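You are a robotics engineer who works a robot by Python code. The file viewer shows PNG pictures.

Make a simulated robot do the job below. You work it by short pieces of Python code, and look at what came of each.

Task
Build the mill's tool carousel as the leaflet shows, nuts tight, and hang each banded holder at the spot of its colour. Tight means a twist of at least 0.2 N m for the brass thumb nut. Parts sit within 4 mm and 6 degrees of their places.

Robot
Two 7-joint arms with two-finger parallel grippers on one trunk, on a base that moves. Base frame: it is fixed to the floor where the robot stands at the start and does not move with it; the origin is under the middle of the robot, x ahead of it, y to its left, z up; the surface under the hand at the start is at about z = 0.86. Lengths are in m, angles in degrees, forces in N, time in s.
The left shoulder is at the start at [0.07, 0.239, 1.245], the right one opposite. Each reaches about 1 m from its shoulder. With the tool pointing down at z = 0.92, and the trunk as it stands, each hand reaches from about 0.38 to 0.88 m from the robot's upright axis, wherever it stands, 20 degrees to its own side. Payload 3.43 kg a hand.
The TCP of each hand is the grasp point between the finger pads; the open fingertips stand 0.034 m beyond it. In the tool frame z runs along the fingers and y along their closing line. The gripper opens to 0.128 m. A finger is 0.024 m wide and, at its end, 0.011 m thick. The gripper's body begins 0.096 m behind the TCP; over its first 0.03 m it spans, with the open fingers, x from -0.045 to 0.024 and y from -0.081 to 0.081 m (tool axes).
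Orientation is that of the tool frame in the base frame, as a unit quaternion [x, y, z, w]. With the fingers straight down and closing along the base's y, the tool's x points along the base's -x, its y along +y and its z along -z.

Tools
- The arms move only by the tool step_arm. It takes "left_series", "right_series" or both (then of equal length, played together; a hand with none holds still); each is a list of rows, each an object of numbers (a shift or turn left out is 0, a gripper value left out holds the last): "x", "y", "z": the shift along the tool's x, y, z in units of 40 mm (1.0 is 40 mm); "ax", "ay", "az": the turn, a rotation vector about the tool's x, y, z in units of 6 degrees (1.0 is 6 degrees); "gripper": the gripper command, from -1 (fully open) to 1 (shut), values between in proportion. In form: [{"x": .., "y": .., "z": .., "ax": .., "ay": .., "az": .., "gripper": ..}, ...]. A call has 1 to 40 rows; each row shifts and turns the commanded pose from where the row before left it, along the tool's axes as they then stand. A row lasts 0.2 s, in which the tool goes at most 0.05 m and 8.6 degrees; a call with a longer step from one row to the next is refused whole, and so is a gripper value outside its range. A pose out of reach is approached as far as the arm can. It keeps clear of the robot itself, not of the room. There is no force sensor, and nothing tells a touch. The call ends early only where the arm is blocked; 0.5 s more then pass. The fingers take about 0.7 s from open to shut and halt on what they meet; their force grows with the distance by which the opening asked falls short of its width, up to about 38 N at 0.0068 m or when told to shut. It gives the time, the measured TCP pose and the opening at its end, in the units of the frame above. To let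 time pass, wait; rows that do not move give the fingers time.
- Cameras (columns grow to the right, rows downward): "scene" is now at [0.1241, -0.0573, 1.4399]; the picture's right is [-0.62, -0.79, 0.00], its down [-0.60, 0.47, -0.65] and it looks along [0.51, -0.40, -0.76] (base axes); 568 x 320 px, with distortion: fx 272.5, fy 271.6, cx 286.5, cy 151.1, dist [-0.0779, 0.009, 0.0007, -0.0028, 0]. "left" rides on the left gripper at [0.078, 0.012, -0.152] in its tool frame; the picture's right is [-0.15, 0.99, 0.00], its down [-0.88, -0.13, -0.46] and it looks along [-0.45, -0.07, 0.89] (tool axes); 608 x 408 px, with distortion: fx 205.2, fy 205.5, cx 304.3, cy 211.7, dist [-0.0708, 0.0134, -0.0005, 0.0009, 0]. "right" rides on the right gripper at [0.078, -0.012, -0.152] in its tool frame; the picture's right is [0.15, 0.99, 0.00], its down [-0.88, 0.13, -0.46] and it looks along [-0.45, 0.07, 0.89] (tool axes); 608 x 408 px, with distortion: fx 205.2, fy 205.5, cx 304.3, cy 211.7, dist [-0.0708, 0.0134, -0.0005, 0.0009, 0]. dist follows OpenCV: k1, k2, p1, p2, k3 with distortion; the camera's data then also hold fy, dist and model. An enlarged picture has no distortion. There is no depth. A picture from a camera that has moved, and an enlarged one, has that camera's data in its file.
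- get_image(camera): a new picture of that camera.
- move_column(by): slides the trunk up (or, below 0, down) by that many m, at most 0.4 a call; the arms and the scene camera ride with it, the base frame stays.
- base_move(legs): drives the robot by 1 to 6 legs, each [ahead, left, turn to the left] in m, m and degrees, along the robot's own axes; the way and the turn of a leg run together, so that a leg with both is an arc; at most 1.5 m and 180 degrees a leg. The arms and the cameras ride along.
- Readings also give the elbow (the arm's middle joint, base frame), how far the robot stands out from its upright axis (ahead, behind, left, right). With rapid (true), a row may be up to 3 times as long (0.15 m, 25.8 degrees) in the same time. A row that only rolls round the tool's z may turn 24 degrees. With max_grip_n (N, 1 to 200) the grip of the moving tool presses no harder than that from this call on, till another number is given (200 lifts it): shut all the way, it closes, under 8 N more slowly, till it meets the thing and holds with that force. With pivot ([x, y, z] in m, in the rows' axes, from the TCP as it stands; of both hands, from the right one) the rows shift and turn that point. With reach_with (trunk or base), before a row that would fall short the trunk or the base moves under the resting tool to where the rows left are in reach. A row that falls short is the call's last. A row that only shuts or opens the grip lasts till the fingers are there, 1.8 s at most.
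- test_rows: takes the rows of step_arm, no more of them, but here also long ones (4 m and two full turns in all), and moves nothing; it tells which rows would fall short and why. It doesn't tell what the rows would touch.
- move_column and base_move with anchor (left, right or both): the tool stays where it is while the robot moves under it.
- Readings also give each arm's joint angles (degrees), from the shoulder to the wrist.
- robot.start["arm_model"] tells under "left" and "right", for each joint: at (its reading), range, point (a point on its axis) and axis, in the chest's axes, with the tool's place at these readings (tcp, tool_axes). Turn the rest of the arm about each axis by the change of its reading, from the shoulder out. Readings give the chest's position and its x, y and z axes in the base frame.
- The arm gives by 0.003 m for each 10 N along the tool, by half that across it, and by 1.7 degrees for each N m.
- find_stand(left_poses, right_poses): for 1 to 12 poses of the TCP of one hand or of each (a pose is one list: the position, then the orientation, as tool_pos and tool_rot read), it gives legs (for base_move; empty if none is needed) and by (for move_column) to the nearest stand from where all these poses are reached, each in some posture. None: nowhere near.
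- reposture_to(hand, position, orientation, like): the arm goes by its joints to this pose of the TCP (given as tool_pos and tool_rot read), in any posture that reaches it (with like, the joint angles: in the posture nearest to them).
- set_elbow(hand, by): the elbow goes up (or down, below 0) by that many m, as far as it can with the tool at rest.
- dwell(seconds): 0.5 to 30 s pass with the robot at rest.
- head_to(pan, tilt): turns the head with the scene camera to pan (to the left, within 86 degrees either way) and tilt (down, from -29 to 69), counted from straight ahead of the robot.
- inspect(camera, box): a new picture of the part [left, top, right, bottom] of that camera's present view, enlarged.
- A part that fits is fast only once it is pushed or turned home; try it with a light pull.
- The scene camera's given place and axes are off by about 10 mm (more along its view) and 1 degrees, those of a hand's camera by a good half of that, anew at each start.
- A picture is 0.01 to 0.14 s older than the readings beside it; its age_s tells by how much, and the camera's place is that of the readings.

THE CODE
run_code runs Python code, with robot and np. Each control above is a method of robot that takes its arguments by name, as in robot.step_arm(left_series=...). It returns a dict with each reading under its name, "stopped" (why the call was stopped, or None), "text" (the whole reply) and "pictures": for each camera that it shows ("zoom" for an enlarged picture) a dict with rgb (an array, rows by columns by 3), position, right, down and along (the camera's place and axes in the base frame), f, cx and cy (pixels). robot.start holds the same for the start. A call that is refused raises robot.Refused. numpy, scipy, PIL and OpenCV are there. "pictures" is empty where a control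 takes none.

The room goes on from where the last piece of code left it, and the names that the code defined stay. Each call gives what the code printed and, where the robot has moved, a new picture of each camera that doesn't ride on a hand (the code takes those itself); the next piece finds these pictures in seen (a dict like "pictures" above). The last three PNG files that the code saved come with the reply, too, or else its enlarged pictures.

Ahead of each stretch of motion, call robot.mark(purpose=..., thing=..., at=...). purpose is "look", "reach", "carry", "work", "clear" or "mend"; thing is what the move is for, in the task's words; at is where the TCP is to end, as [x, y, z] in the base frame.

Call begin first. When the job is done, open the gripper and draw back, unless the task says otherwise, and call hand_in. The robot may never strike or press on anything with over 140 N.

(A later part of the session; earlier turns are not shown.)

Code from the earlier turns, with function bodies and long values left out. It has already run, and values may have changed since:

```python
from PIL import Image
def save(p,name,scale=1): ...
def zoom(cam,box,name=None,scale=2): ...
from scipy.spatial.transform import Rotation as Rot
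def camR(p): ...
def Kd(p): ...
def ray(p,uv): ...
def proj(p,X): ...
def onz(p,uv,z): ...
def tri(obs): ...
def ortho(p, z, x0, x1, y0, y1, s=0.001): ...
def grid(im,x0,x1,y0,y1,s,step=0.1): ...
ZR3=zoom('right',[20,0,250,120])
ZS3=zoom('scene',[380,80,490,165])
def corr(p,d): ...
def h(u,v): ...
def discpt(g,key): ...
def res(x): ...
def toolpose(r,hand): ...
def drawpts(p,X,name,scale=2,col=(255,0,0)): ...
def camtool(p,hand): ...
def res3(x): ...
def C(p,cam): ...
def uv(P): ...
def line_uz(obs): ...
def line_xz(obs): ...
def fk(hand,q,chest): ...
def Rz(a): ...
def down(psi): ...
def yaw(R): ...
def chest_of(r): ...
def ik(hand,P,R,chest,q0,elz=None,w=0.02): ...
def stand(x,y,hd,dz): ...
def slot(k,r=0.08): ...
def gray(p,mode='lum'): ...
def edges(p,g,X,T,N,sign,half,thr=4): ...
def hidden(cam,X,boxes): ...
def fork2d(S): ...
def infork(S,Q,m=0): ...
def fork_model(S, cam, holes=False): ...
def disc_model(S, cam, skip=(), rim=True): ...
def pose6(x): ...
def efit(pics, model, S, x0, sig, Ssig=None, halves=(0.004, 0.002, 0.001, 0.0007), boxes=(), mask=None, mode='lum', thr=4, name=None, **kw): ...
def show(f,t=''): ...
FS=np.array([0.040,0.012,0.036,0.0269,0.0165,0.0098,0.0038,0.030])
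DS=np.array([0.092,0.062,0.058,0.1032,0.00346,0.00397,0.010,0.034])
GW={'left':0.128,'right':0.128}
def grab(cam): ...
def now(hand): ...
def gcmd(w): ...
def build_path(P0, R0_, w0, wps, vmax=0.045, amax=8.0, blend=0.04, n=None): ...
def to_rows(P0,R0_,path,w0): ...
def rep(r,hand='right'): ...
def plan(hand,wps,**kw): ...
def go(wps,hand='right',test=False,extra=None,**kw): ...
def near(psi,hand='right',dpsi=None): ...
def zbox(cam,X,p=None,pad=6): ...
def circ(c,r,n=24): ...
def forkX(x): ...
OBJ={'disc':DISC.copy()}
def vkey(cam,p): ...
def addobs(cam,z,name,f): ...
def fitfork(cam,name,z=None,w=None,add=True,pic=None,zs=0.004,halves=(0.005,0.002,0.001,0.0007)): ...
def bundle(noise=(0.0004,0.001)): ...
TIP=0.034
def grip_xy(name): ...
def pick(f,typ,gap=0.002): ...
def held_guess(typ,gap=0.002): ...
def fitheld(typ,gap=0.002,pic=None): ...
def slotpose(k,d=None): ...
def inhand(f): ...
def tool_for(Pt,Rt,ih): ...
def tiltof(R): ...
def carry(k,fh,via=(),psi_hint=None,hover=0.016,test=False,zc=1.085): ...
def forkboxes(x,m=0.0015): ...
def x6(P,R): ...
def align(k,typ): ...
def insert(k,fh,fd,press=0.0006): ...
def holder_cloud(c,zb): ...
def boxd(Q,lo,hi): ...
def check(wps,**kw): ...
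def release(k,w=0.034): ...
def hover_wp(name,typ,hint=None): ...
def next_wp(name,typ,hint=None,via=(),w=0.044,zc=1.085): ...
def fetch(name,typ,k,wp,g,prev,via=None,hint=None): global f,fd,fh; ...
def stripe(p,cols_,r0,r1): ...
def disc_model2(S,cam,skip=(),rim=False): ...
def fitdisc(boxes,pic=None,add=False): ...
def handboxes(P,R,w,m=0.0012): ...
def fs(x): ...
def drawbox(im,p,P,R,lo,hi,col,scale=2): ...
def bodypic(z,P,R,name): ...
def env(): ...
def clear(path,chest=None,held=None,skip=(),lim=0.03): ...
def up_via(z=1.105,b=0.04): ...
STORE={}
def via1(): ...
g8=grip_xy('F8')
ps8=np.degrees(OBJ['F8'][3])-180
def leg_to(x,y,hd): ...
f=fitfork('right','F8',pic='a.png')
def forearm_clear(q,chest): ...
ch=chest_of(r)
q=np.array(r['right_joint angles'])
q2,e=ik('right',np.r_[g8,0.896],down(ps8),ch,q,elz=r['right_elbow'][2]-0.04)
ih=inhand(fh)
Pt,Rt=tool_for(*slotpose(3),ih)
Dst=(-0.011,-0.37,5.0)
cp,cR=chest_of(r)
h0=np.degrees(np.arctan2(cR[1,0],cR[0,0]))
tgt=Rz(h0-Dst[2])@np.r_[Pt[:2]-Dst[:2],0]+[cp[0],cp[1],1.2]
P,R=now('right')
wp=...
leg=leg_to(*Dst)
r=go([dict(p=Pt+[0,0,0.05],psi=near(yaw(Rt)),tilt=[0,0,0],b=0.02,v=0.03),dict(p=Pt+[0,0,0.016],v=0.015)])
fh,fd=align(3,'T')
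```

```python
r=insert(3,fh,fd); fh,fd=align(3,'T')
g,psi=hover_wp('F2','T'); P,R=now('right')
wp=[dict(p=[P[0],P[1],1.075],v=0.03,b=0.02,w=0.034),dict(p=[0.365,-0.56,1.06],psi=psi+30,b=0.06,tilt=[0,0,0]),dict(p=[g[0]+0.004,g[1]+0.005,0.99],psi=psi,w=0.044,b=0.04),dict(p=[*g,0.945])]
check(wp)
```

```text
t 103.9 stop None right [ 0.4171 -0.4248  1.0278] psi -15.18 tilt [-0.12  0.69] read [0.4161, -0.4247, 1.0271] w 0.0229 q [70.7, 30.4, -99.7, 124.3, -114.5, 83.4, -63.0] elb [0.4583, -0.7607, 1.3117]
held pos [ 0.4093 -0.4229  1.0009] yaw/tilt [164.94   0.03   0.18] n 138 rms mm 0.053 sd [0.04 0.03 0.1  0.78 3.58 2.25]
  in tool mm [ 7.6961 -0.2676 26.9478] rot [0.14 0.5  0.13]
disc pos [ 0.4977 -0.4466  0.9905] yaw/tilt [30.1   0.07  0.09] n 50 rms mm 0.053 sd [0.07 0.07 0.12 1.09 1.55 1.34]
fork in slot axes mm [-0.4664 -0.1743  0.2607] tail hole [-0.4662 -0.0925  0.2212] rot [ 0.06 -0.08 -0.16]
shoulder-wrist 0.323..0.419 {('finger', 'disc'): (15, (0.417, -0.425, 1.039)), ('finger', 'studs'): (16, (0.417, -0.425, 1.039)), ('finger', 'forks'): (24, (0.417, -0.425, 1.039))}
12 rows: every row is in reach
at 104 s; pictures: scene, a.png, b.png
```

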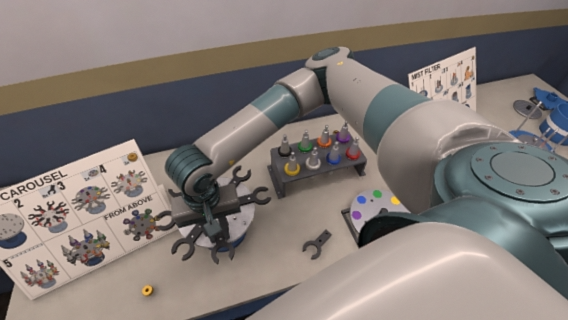

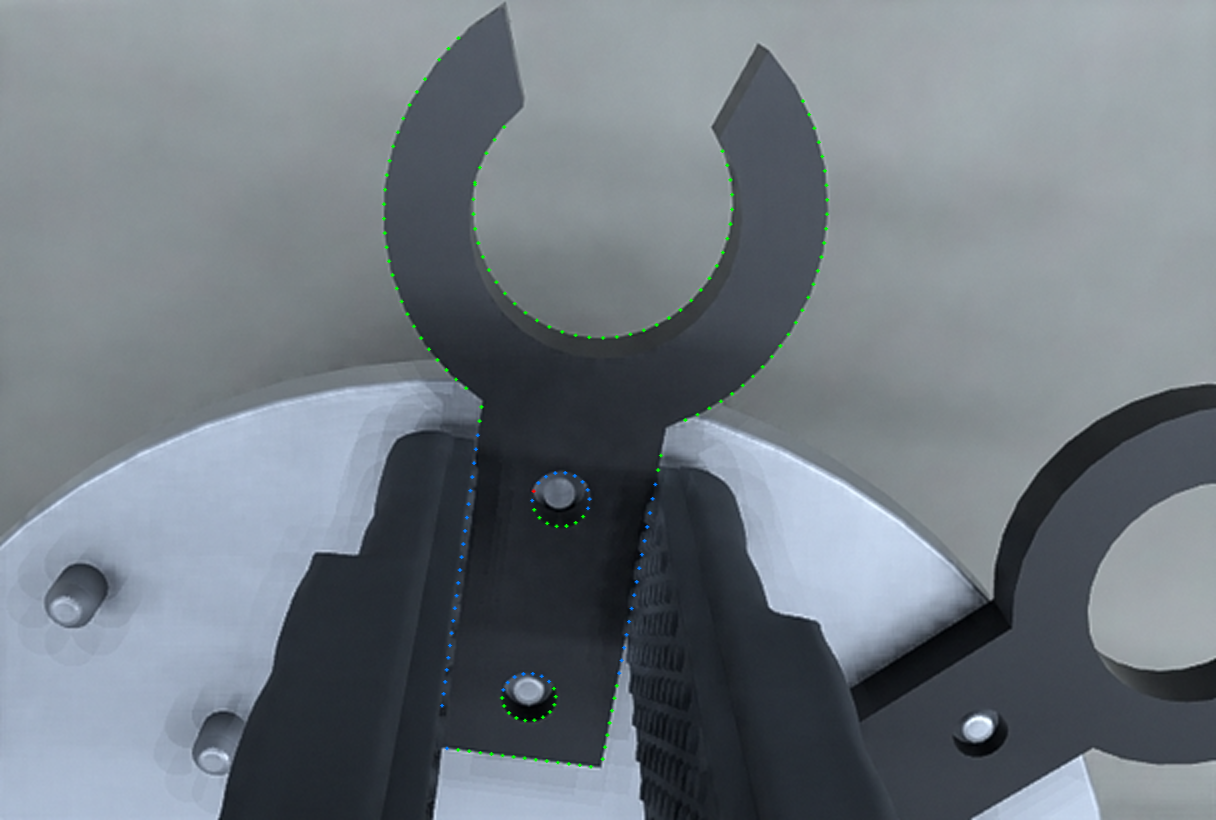

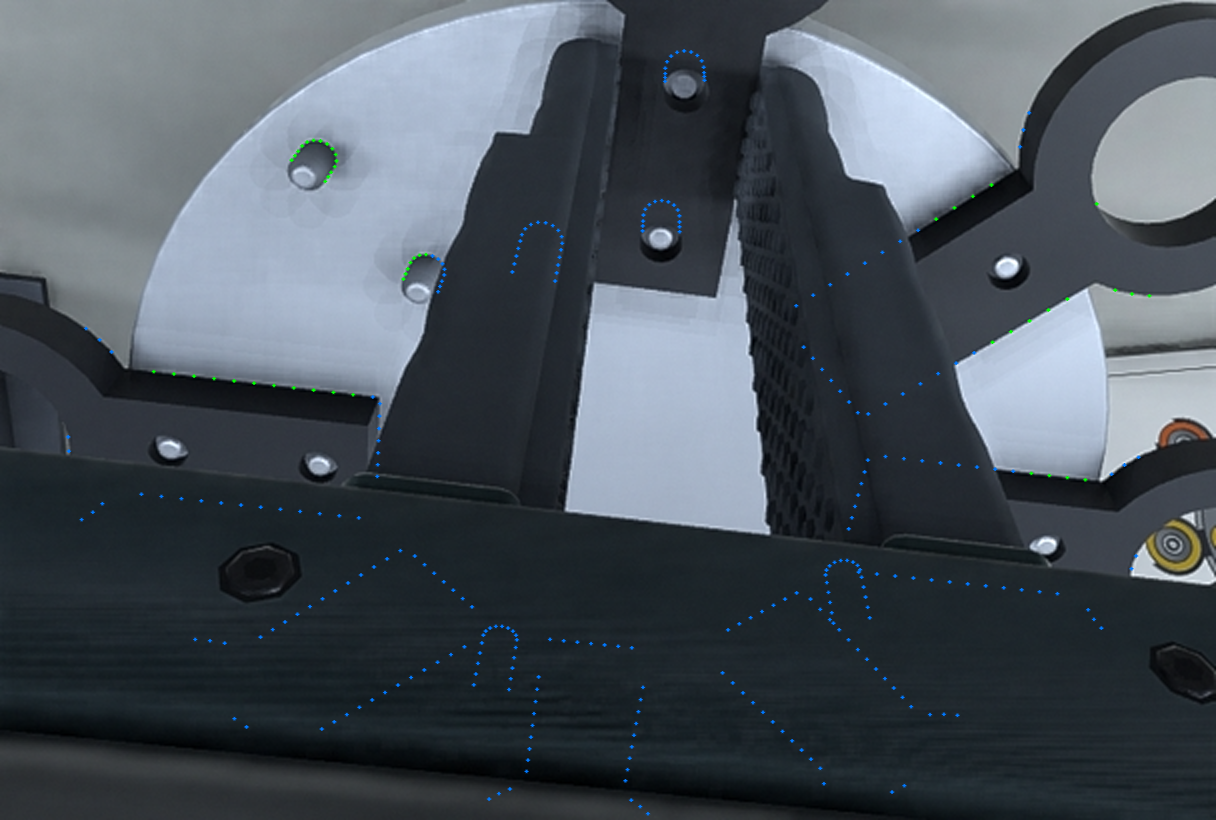

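```python
release(3); robot.mark(purpose='reach',thing='fork',at=[*g,0.896]); r=go(wp); assert not r['stopped']
STORE['F2view']=grab('right')
f=fitfork('right','F2'); assert f['n']>100 and f['rms']<0.00015
r=pick(f,'T'); assert not r['stopped']; fh=fitheld('T'); assert 0.021<r['right_gripper_width']<0.025 and fh['n']>60
Pt,Rt=tool_for(*slotpose(4),inhand(fh)); P,R=now('right'); psi=yaw(Rt)
wp=[dict(p=[P[0]+0.003,P[1]+0.005,0.97],psi=yaw(R)+8,v=0.035,b=0.04),dict(p=[0.37,-0.575,1.065],psi=psi-40,b=0.05,tilt=[0,0,0]),dict(p=[Pt[0],Pt[1],1.08],psi=psi,b=0.02),dict(p=Pt+[0,0,0.016],v=0.015)]
check(wp,held=([-0.035,-0.027,0.025],[0.07,0.027,0.037])); save(STORE['F2view'],'a.png',2)
```

```text
width 0.0337
t 108.6 stop None right [ 0.3147 -0.6777  0.9437] psi -77.15 tilt [-0.01  0.21] read [0.3134, -0.677, 0.9439] w 0.0438 q [49.1, 68.7, -100.8, 135.1, -137.8, 69.0, -20.3] elb [0.25, -0.9774, 1.3279]
right F2 pos [ 0.3118 -0.6706  0.8698] yaw/tilt [102.42  -0.06  -0.01] n 190 rms mm 0.065 sd [0.02 0.04 0.11 0.51 1.52 1.79]
t 110.7 stop None right [ 0.3124 -0.678   0.8975] psi -77.60 tilt [-0.01 -0.19] read [0.312, -0.6768, 0.8974] w 0.0229 q [46.2, 65.3, -103.3, 129.1, -142.2, 65.2, -18.6] elb [0.2549, -0.967, 1.301]
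aim [ 0.3133 -0.6774] 0.8957630186217365 -77.57760024513092
held pos [ 0.3107 -0.6713  0.8712] yaw/tilt [102.4   -0.19   0.06] n 152 rms mm 0.066 sd [0.03 0.04 0.1  0.75 1.92 3.83]
  in tool mm [ 7.0284 -0.2494 26.2081] rot [ 0.11 -0.02 -0.  ]
shoulder-wrist 0.327..0.402 {('held', 'studs'): (0, (0.425, -0.491, 1.059)), ('held', 'forks'): (7, (0.425, -0.491, 1.042)), ('held', 'disc'): (15, (0.425, -0.491, 1.042)), ('finger', 'studs'): (16, (0.425, -0.491, 1.056)), ('finger', 'disc'): (18, (0.425, -0.491, 1.042)), ('finger', 'forks'): (26, (0.425, -0.491, 1.042))}
18 rows: every row is in reach
at 111 s; pictures: scene, a.png
```

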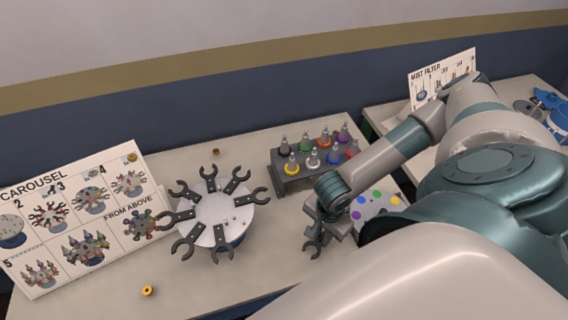

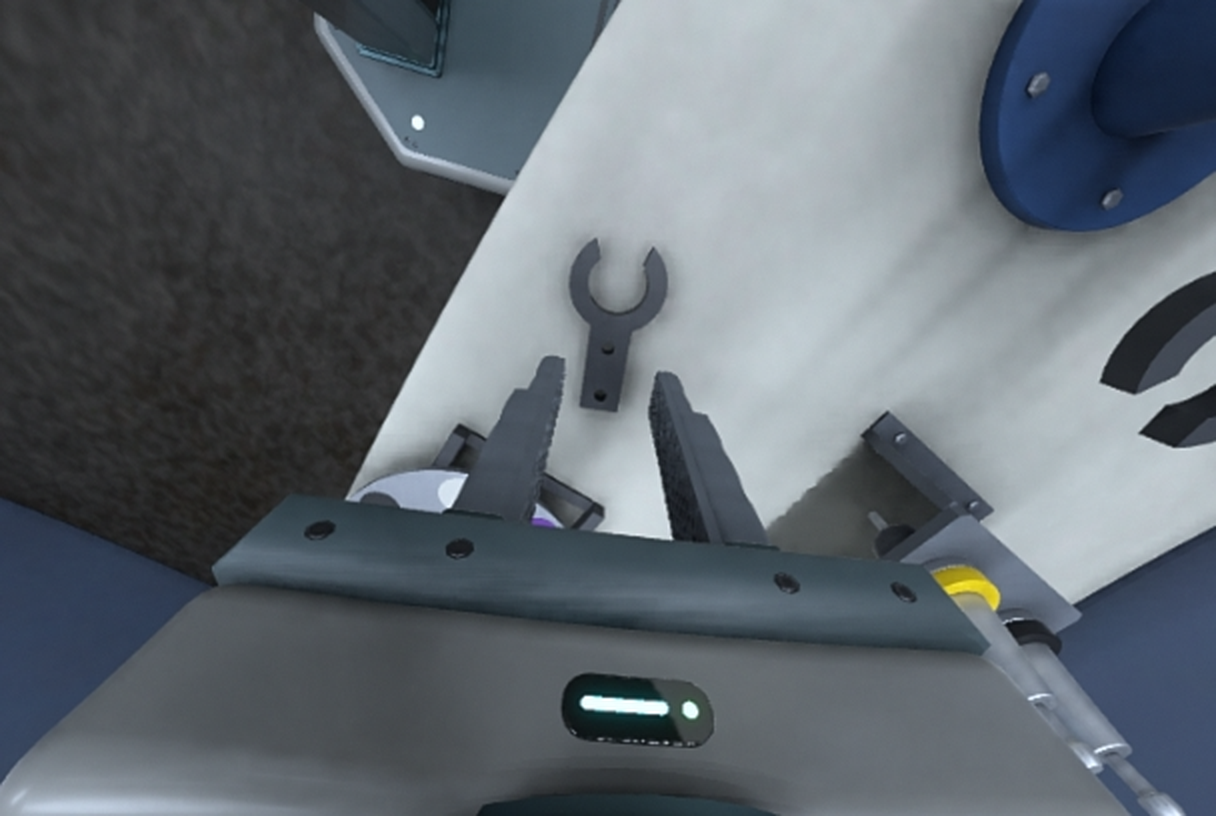

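```python
robot.mark(purpose='carry',thing='fork',at=list(Pt)); r=go(wp); assert not r['stopped']; fh,fd=align(4,'T')
```

```text
t 115.3 stop None right [ 0.425  -0.49    1.0413] psi 29.78 tilt [-0.01  0.12] read [0.4256, -0.491, 1.0396] w 0.0229 q [76.9, 39.3, -105.5, 128.6, -113.4, 78.2, -111.4] elb [0.4375, -0.8203, 1.3555]
held pos [ 0.419  -0.4938  1.0151] yaw/tilt [209.76  -0.03   0.14] n 132 rms mm 0.063 sd [0.04 0.03 0.1  0.75 3.63 2.39]
  in tool mm [ 7.005  -0.2781 26.2347] rot [-0.04 -0.01 -0.02]
disc pos [ 0.4979 -0.4475  0.9895] yaw/tilt [30.07  0.09  0.18] n 49 rms mm 0.067 sd [0.09 0.14 0.2  0.98 1.24 1.32]
fork in slot axes mm [-0.4682  0.3985 15.4481] tail hole [-0.4678  0.563  15.4405] rot [ 0.12 -0.01 -0.31]
at 115 s; pictures: scene, a.png, b.png
```

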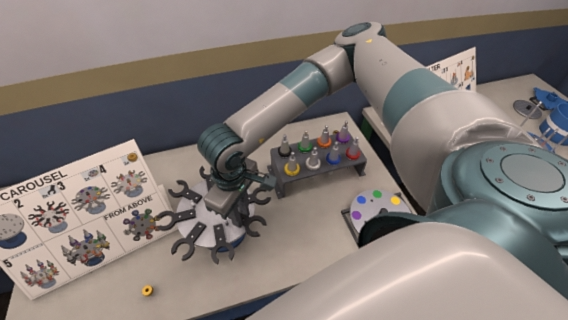

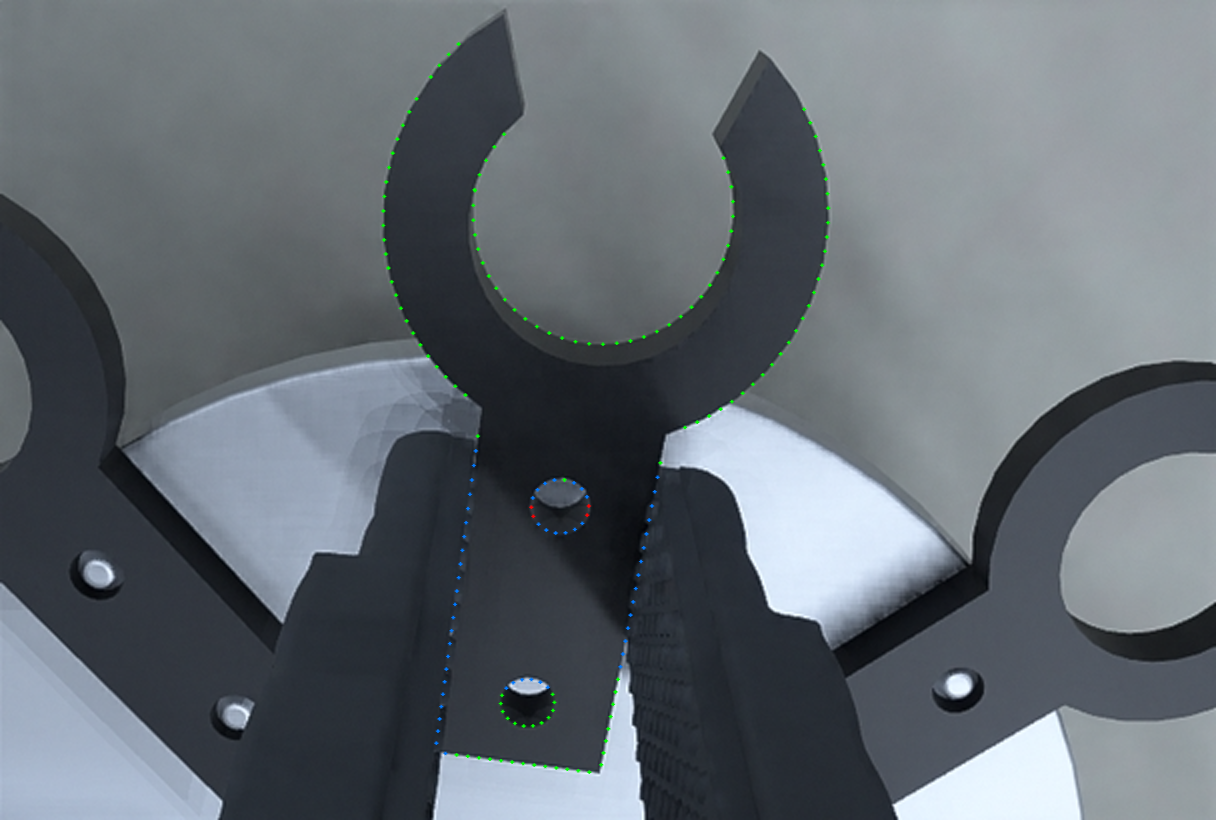

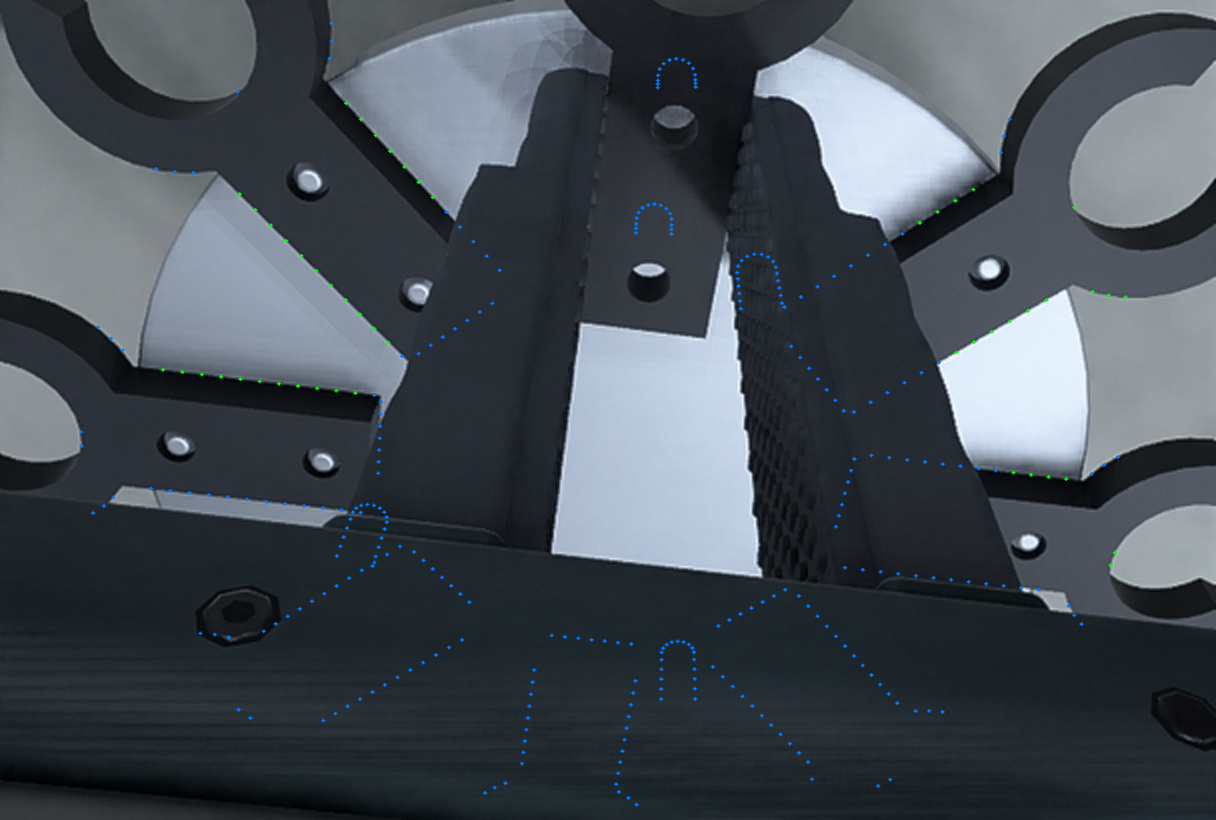

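```python
fd['x'][3]=np.radians(30.17)
r=insert(4,fh,fd); fh,fd=align(4,'T')
ZC1=zbox('scene',circ([0.2708,-0.8792,0.877],0.105)); save(ZC1,'b.png',2)
Image.fromarray(grid(ortho(C(ZR3,'right'),0.879,0.15,0.39,-1.0,-0.76,0.00028),0.15,0.39,-1.0,-0.76,0.00028,0.02)).save('c.png')
```

```text
t 116.6 stop None right [ 0.425  -0.4907  1.0248] psi 30.30 tilt [-0.   -0.02] read [0.4257, -0.4896, 1.0268] w 0.0229 q [75.4, 39.1, -106.3, 127.5, -115.2, 77.3, -112.2] elb [0.4404, -0.8189, 1.3484]
held pos [ 0.4191 -0.4944  0.9986] yaw/tilt [210.3   -0.03   0.01] n 139 rms mm 0.061 sd [0.04 0.03 0.1  0.78 3.6  2.39]
  in tool mm [ 6.989  -0.2653 26.2095] rot [ 0.02 -0.04 -0.01]
disc pos [ 0.4985 -0.4479  0.9883] yaw/tilt [30.09  0.06  0.03] n 42 rms mm 0.058 sd [0.24 0.17 0.34 1.39 1.65 1.31]
fork in slot axes mm [0.0262 0.4873 0.2995] tail hole [0.0264 0.3775 0.2893] rot [ 0.09 -0.02  0.21]
at 117 s; pictures: scene, a.png, b.png, c.png
```

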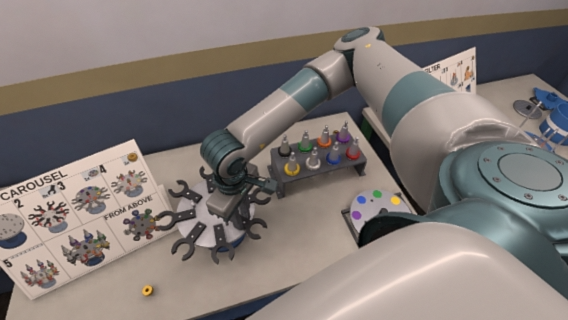

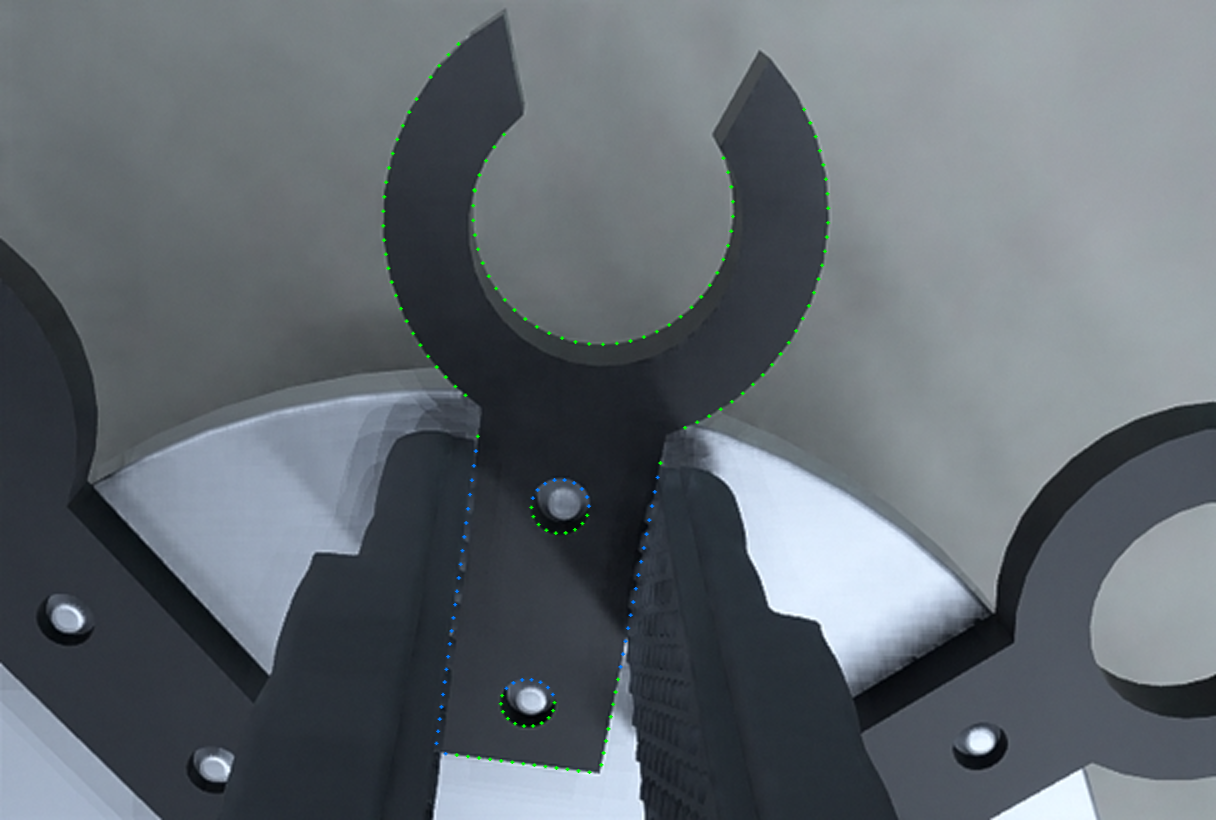

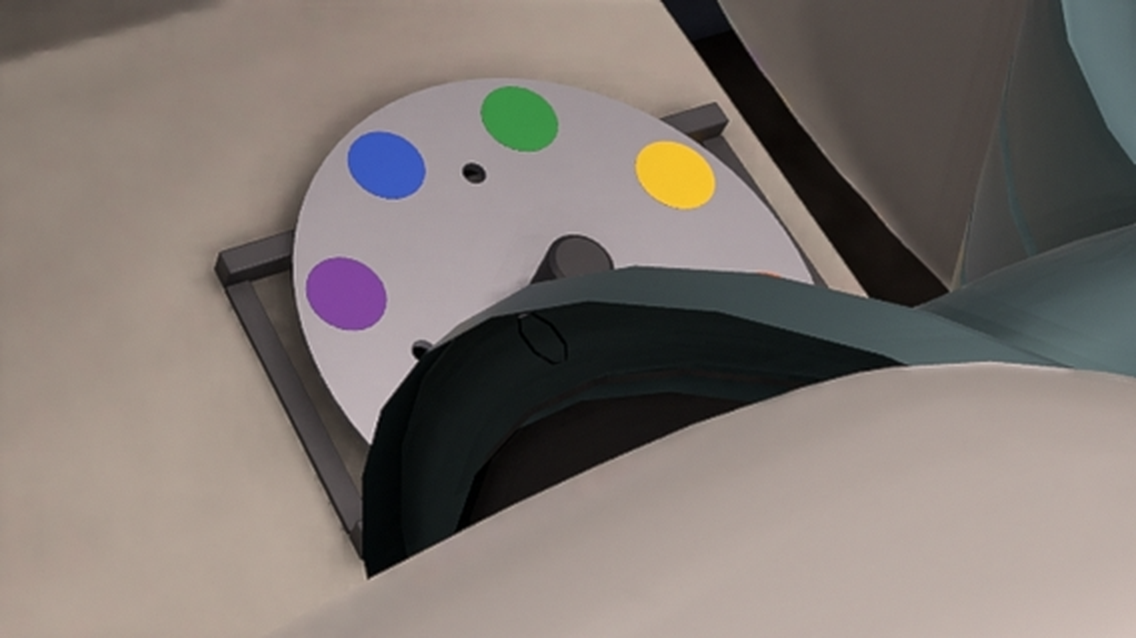

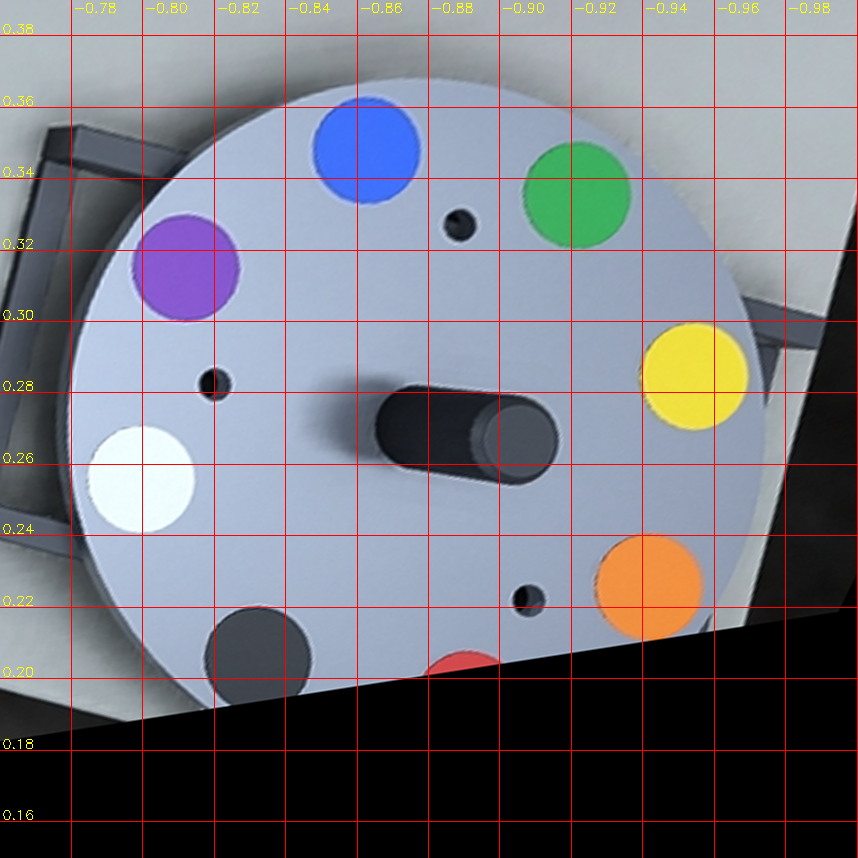

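```python
CS=np.array([0.079,0.015,0.058,0.0045,0.098])
def cover_model(S,cam,holes=True):
    rows=[]
    for k in range(8):
        for t in np.radians(np.arange(0,360,15)): rows.append((k*np.pi/4,0,1,t,-1 if k==1 else 1))
    if holes:
        for k in(0.5,3.5,6.5):
            for t in np.radians(np.arange(0,360,20)): rows.append((k*np.pi/4,2,3,t,1))
    A=np.array(rows); i=A[:,1].astype(int); j=A[:,2].astype(int); N=np.c_[np.cos(A[:,3]),np.sin(A[:,3]),0*A[:,3]]
    return (lambda S: np.c_[S[i]*np.cos(A[:,0]),S[i]*np.sin(A[:,0]),0*A[:,0]]+N*S[j][:,None]),np.c_[-N[:,1],N[:,0],N[:,2]],N,A[:,4]
OBJ['cover']=np.array([0.2705,-0.877,0.879,np.radians(55.8),0,0])
f=efit([C(ZR3,'right'),C(ZS3,'scene')],cover_model,CS,OBJ['cover'],[.005,.005,.005,.05,.003,.003],Ssig=np.array([.002,.002,1e-5,.001,1e-4]),mode='min',name='a.png',halves=(0.003,0.0015,0.001)); show(f); print(f['S'])
CS=f['S']; OBJ['cover'][:4]=f['x'][:4]
print('knob top',tri([(C(ZS3,'scene'),h(775,220)),(C(ZR3,'right'),h(323,224))]))
c=OBJ['cover']; P,R=now('right')
wp=[dict(p=[P[0],P[1],1.08],v=0.03,b=0.02,w=0.034),dict(p=[0.36,-0.67,1.07],psi=-15,b=0.08,tilt=[0,0,0]),dict(p=[c[0]+0.005,c[1]+0.01,1.01],psi=-57,w=0.05,b=0.05),dict(p=[c[0],c[1],0.965])]
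check(wp)
```

```text
pos [ 0.2703 -0.8774  0.8782] yaw/tilt [55.52  0.17 -0.15] n 253 rms mm 0.157 sd [0.02 0.1  0.1  0.38 0.53 0.57]
[0.079  0.015  0.058  0.0044 0.098 ]
knob top (array([ 0.27  , -0.8799,  0.9065]), array([0.0004, 0.0004]))
shoulder-wrist 0.325..0.419 {('finger', 'disc'): (13, (0.425, -0.491, 1.037)), ('finger', 'studs'): (15, (0.425, -0.491, 1.037)), ('finger', 'forks'): (25, (0.425, -0.491, 1.037))}
15 rows: every row is in reach
at 117 s; pictures: scene, a.png
```

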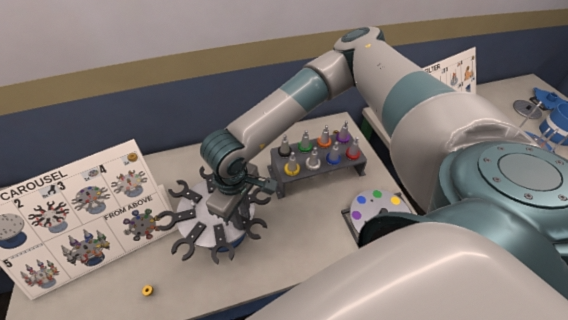

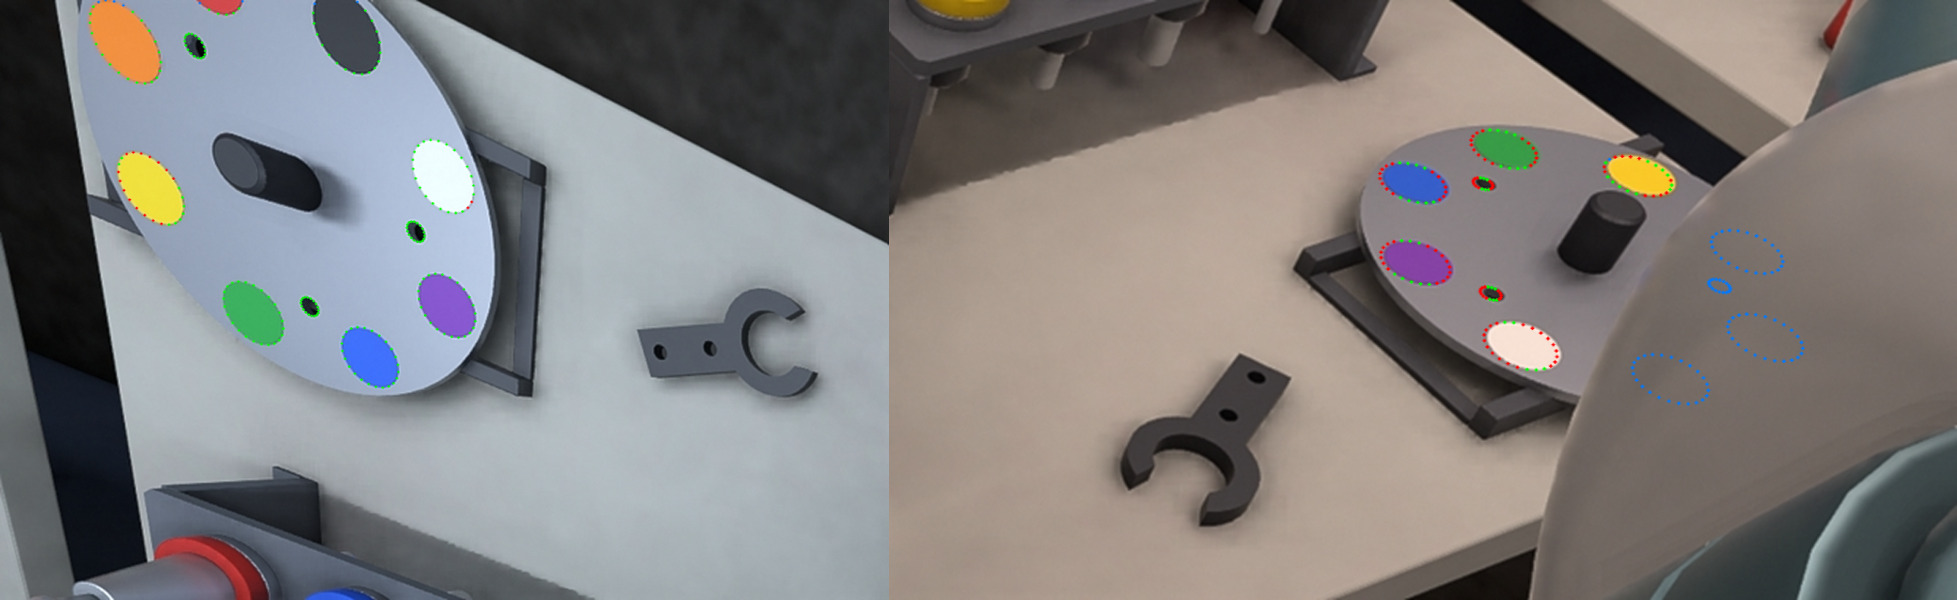

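```python
release(4); robot.mark(purpose='reach',thing='cover plate',at=[c[0],c[1],0.916]); r=go(wp); assert not r['stopped']
def fitcover(x0,sig=[.004,.004,.004,.05,.004,.004],w=None,pic=None,holes=True,extra=()):
    z=zbox('right',circ(x0[:3],0.095)); P,R=camtool(z,'right'); Pc,Rc=pose6(x0)
    bx=handboxes(P,R,w or max(GW['right'],0.024))+[(Pc,Rc,np.array([-.013,-.013,0]),np.array([.013,.013,0.03]))]+list(extra)
    f=efit([C(z,'right')],cover_model,CS,x0,sig,boxes=bx,mode='min',name=pic,halves=(0.004,0.002,0.001,0.0007),holes=holes); show(f,'cover'); return f
fc=fitcover(OBJ['cover'],pic='a.png')
z=zbox('scene',circ(OBJ['disc'][:3],0.16)); save(z,'b.png',2)
for k in range(8):
    f=efit([C(z,'scene')],fork_model,FS,x6(*slotpose(k)),[.003,.003,.003,.03,.01,.01],halves=(0.003,0.0015,0.001)); Ps,Rs=slotpose(k); print(k,((f['x'][:3]-Ps)*1e3).round(1),np.degrees(f['x'][3:]-x6(Ps,Rs)[3:]).round(1),f['n'])
```

```text
width 0.034
t 121.8 stop None right [ 0.2714 -0.8771  0.9634] psi -56.88 tilt [-0.21  0.18] read [0.2696, -0.8762, 0.9635] w 0.0499 q [59.7, 96.8, -113.3, 126.4, -125.5, 46.8, -74.8] elb [0.093, -1.0337, 1.4432]
cover pos [ 0.2689 -0.8778  0.879 ] yaw/tilt [55.48 -0.16 -0.17] n 199 rms mm 0.124 sd [0.02 0.02 0.05 0.26 0.98 0.93]
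0 [ 3.8  0.  -4.7] [ 0.  -0.1 -0.5] 140
1 [ 2.   0.5 -2.8] [ 0.2  0.2 -0. ] 154
2 [ 1.9  0.7 -3. ] [ 0.   0.1 -0.5] 156
3 [ 0.8  0.3 -1.2] [-0.2  0.2  0.1] 118
4 [ 1.3 -0.4 -2.3] [ 0.1 -0.4 -0.3] 151
5 [ 1.4 -0.4 -2.6] [ 0.  -0.3  0.1] 155
6 [ 3.2 -0.8 -5.1] [-0.3 -0.5 -0.5] 150
7 [ 4.6 -0.7 -6.1] [ 0.1 -0.3 -0.6] 147
at 122 s; pictures: scene, a.png, b.png
```

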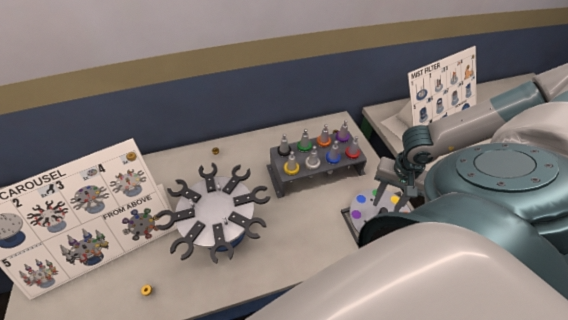

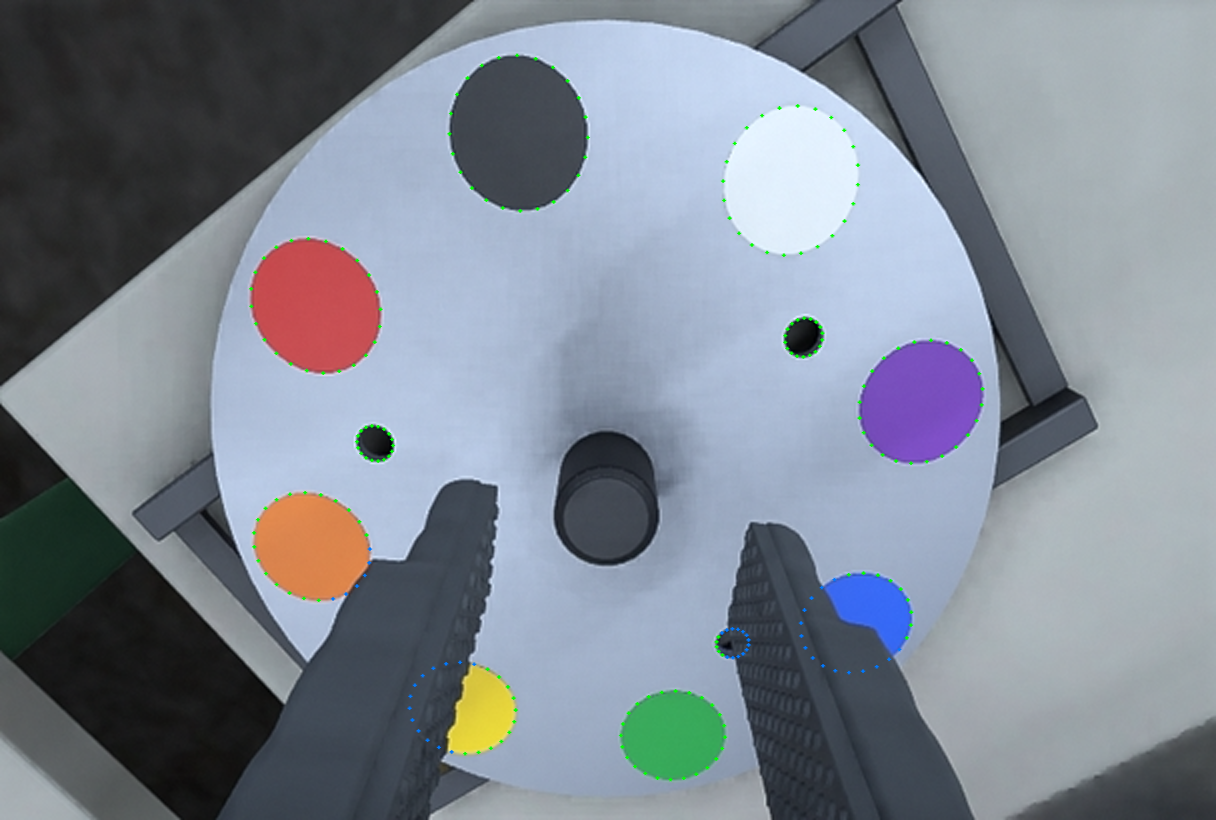

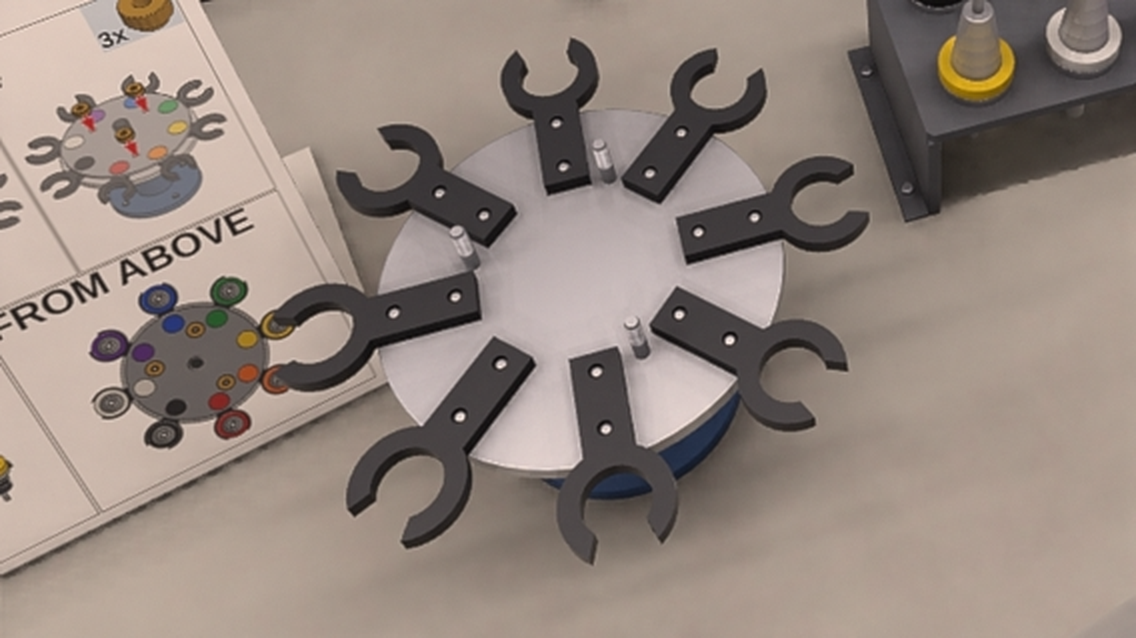

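```python
def cover_model(S,cam,holes=True):
    rows=[]
    for k in range(8):
        for t in np.radians(np.arange(0,360,15)): rows.append((k*np.pi/4,0,1,t,-1 if k==1 else 1))
    if holes:
        for k in(0.5,3.5,6.5):
            for t in np.radians(np.arange(0,360,20)): rows.append((k*np.pi/4,2,3,t,1))
    A=np.array(rows); i=A[:,1].astype(int); j=A[:,2].astype(int); N=np.c_[np.cos(A[:,3]),np.sin(A[:,3]),0*A[:,3]]
    return (lambda S: np.c_[S[i]*np.cos(A[:,0]),S[i]*np.sin(A[:,0]),(i==0)*S[4]]+N*S[j][:,None]),np.c_[-N[:,1],N[:,0],N[:,2]],N,A[:,4]
CS[4]=0.0002
z=zbox('right',circ(fc['x'][:3],0.095)); P,R=camtool(z,'right'); zc=C(z,'right')
f=efit([zc],cover_model,CS,fc['x'],[.004,.004,.004,.05,.004,.004],Ssig=np.array([1e-3,1e-3,1e-5,1e-3,5e-4]),boxes=handboxes(P,R,0.05),mode='min',halves=(0.002,0.001,0.0007)); show(f); print(f['S']*1e3)
print('knob base edge',np.linalg.norm(onz(zc,[h(607,431),h(561,470),h(654,475)],f['x'][2])[:,:2]-f['x'][:2],axis=1),'rim',np.linalg.norm(onz(zc,[h(607,20),h(211,400),h(1000,410)],f['x'][2])[:,:2]-f['x'][:2],axis=1))
for zz in(0.026,0.028,0.03,0.032): print(zz,onz(zc,h(606,519),f['x'][2]+zz)[0,:2]-f['x'][:2])
CS=f['S']; fc=f; o=f['x']; zt=o[2]+0.004+TIP
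rows,path=plan('right',[dict(p=[o[0],o[1],zt+0.028],tilt=[0,0,0],v=0.02,b=0.008),dict(p=[o[0],o[1],zt],v=0.015)])
r=robot.step_arm(right_series=rows+[dict(x=0),dict(gripper=1.0)]); GW['right']=0.0; rep(r)
fc=fitcover(o,pic='a.png'); ihc=inhand(fc); print(ihc[0]*1e3)
```

```text
pos [ 0.2689 -0.8778  0.8789] yaw/tilt [55.48 -0.16 -0.13] n 198 rms mm 0.085 sd [0.04 0.04 0.15 0.24 0.96 0.93]
[78.9914 14.9095 57.999   4.5079  0.1103]
knob base edge [0.0125 0.013  0.0109] rim [0.0988 0.0995 0.0974]
0.026 [-0.0001 -0.0016]
0.028 [-0.0006 -0.001 ]
0.03 [-0.001  -0.0005]
0.032 [-0.0015  0.0001]
t 124.2 stop None right [ 0.2663 -0.8787  0.9155] psi -56.98 tilt [0.32 0.22] read [0.2678, -0.8784, 0.9162] w 0.0235 q [56.3, 90.1, -117.6, 120.2, -132.3, 40.8, -67.7] elb [0.1331, -1.0324, 1.4248]
cover pos [ 0.2656 -0.8785  0.8788] yaw/tilt [55.44 -0.09 -0.01] n 185 rms mm 0.078 sd [0.02 0.02 0.04 0.26 0.87 0.8 ]
[ 0.4179 -0.2854 36.7685]
at 124 s; pictures: scene, a.png
```

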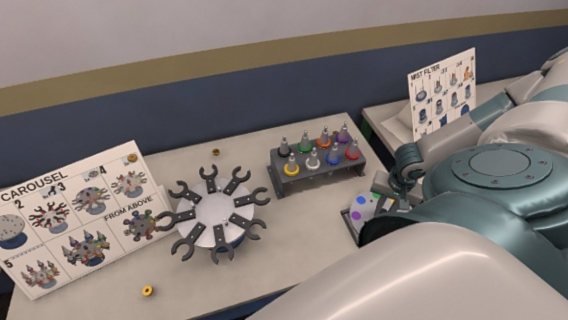

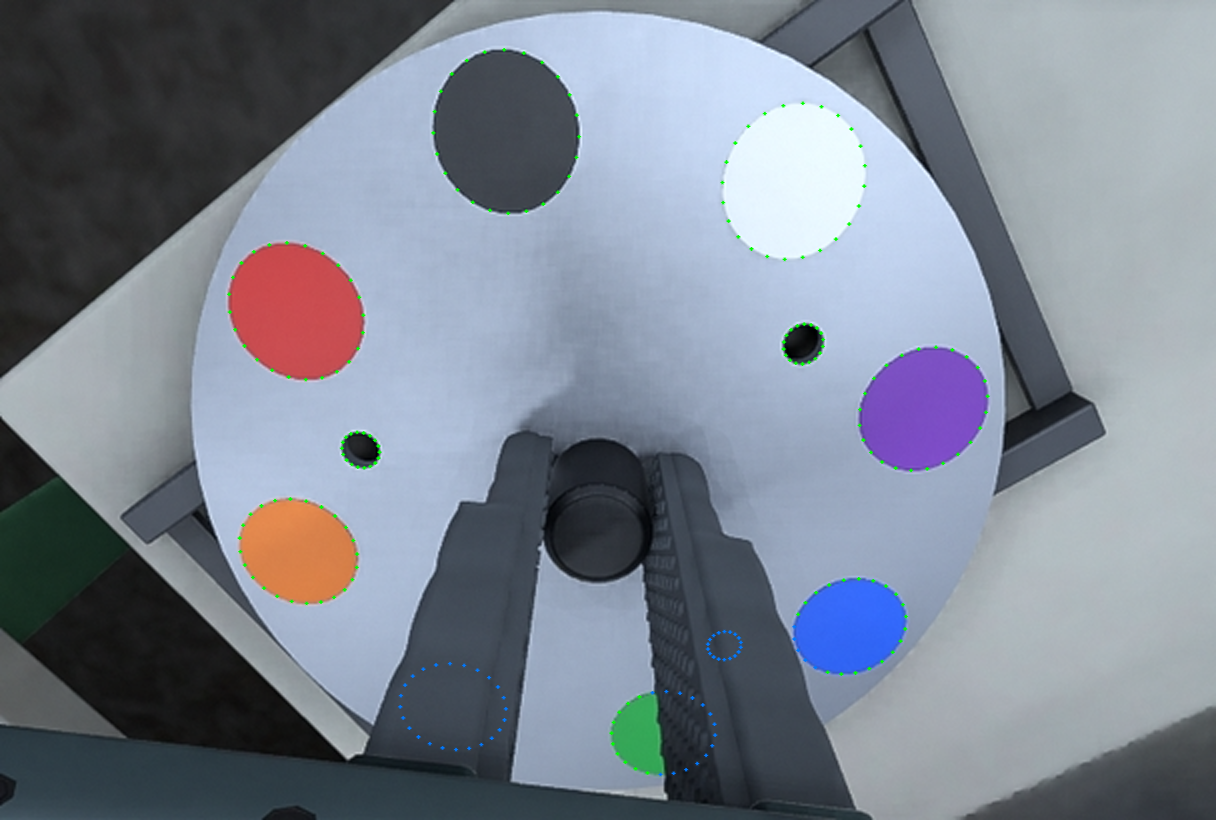

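```python
def coverpose(d=None,z=0.015):
    P,R=pose6(OBJ['disc'] if d is None else d); return P+R@[0,0,z],R
Pt,Rt=tool_for(*coverpose(),ihc); P,R=now('right'); print(Pt,yaw(Rt))
wp=[dict(p=[P[0]+0.002,P[1]+0.002,0.97],v=0.025,b=0.03,tilt=[0,0,0]),dict(p=[0.335,-0.77,1.09],psi=yaw(R)-6,b=0.07,v=0.04),dict(p=[Pt[0],Pt[1],1.10],psi=near(yaw(Rt)),b=0.02,v=0.04),dict(p=Pt+[0,0,0.032],v=0.012)]
check(wp,held=([-0.1,-0.1,0.036],[0.1,0.1,0.043]))
```

```text
[ 0.499  -0.4487  1.0415] -82.20470235922298
shoulder-wrist 0.331..0.472 {('held', 'studs'): (7, (0.499, -0.449, 1.074)), ('held', 'rack_white'): (10, (0.361, -0.718, 1.09)), ('held', 'rack_yellow'): (12, (0.391, -0.66, 1.093)), ('held', 'rack'): (18, (0.285, -0.85, 1.0)), ('held', 'rack_blue'): (20, (0.321, -0.792, 1.06)), ('held', 'rack_red'): (26, (0.285, -0.85, 1.0))}
19 rows: every row is in reach
at 124 s; pictures: scene
```

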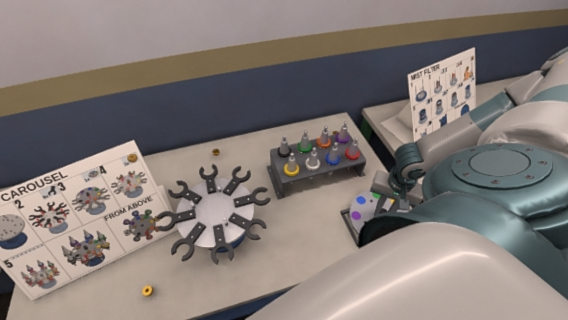

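```python
wp[1]['p']=[0.332,-0.77,1.10]; wp[2]['p'][2]=1.105
robot.mark(purpose='carry',thing='cover plate',at=list(Pt)); r=go(wp); assert not r['stopped']
def rings_model(S,cam,ks=range(8)):
    Xs=[];Ts=[];Ns=[]
    for k in ks:
        Rk=Rz(45*k); Pk=Rk@[0.092,0,0.01]; b,t,n,_=fork_model(FS,(cam-Pk)@Rk); X=b(FS)
        i=np.where((X[:,0]>0.016))[0]; Xs.append(X[i]@Rk.T+Pk); Ts.append(t[i]@Rk.T); Ns.append(n[i]@Rk.T)
    Xs=np.vstack(Xs); return (lambda S: Xs),np.vstack(Ts),np.vstack(Ns),np.ones(len(Xs))
def covermask(xc):
    def m(p,X):
        t=(xc[2]-0.003-p['position'][2])/(X[:,2]-p['position'][2]); Q=p['position']+(X-p['position'])*t[:,None]
        return np.linalg.norm(Q[:,:2]-xc[:2],axis=1)>0.101
    return m
def align_cover():
    P,R=now('right'); x0=x6(P+R@ihc[0],R@ihc[1]); fc=fitcover(x0,pic='a.png'); ih=inhand(fc); print('in hand',ih[0]*1e3,np.degrees(Rot.from_matrix(ihc[1].T@ih[1]).as_rotvec()))
    pc=C(grab('right'),'right'); pics=[]
    for k in range(8):
        X=circ(slotpose(k)[0]+slotpose(k)[1]@[0.036,0,0],0.028); u=proj(pc,X)
        vis=covermask(fc['x'])(pc,X)&~hidden(pc['position'],X,handboxes(P,R,0.024))&(u[:,1]>3)&(u[:,0]>3)&(u[:,0]<605)
        if vis.sum()>5: pics.append(C(zbox('right',X[vis],p=pc),'right'))
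    fd=efit(pics,rings_model,DS,OBJ['disc'],[.002,.002,.001,.004,.002,.002],boxes=handboxes(P,R,0.024),mask=covermask(fc['x']),halves=(0.003,0.0015,0.001),name='c.png'); show(fd,'rings %d'%len(pics))
    Ps,Rs=coverpose(fd['x']); p,Rf=pose6(fc['x']); print('cover off mm',(p-Ps)*1e3,'rot',np.degrees(Rot.from_matrix(Rs.T@Rf).as_rotvec()).round(2))
    save(pc,'b.png',2); return fc,fd
fc,fd=align_cover()
```

```text
t 129.2 stop None right [ 0.4999 -0.4473  1.0758] psi -82.00 tilt [ 0.02 -0.09] read [0.4997, -0.4462, 1.0761] w 0.0235 q [74.1, 33.7, -92.4, 116.3, -107.1, 85.8, -9.3] elb [0.4577, -0.7818, 1.3513]
cover pos [ 0.4996 -0.447   1.039 ] yaw/tilt [30.41 -0.34 -0.26] n 183 rms mm 0.071 sd [0.02 0.02 0.04 0.25 0.92 0.73]
in hand [ 0.4105 -0.2631 36.83  ] [ 0.0489  0.0311 -0.0111]
rings 6 pos [ 0.4985 -0.4484  0.9905] yaw/tilt [30.15 -0.22 -0.17] n 348 rms mm 0.158 sd [0.03 0.02 0.06 0.19 0.8  0.51]
cover off mm [ 1.1563  1.3638 33.4456] rot [-0.15 -0.02  0.26]
at 129 s; pictures: scene, a.png, b.png
```

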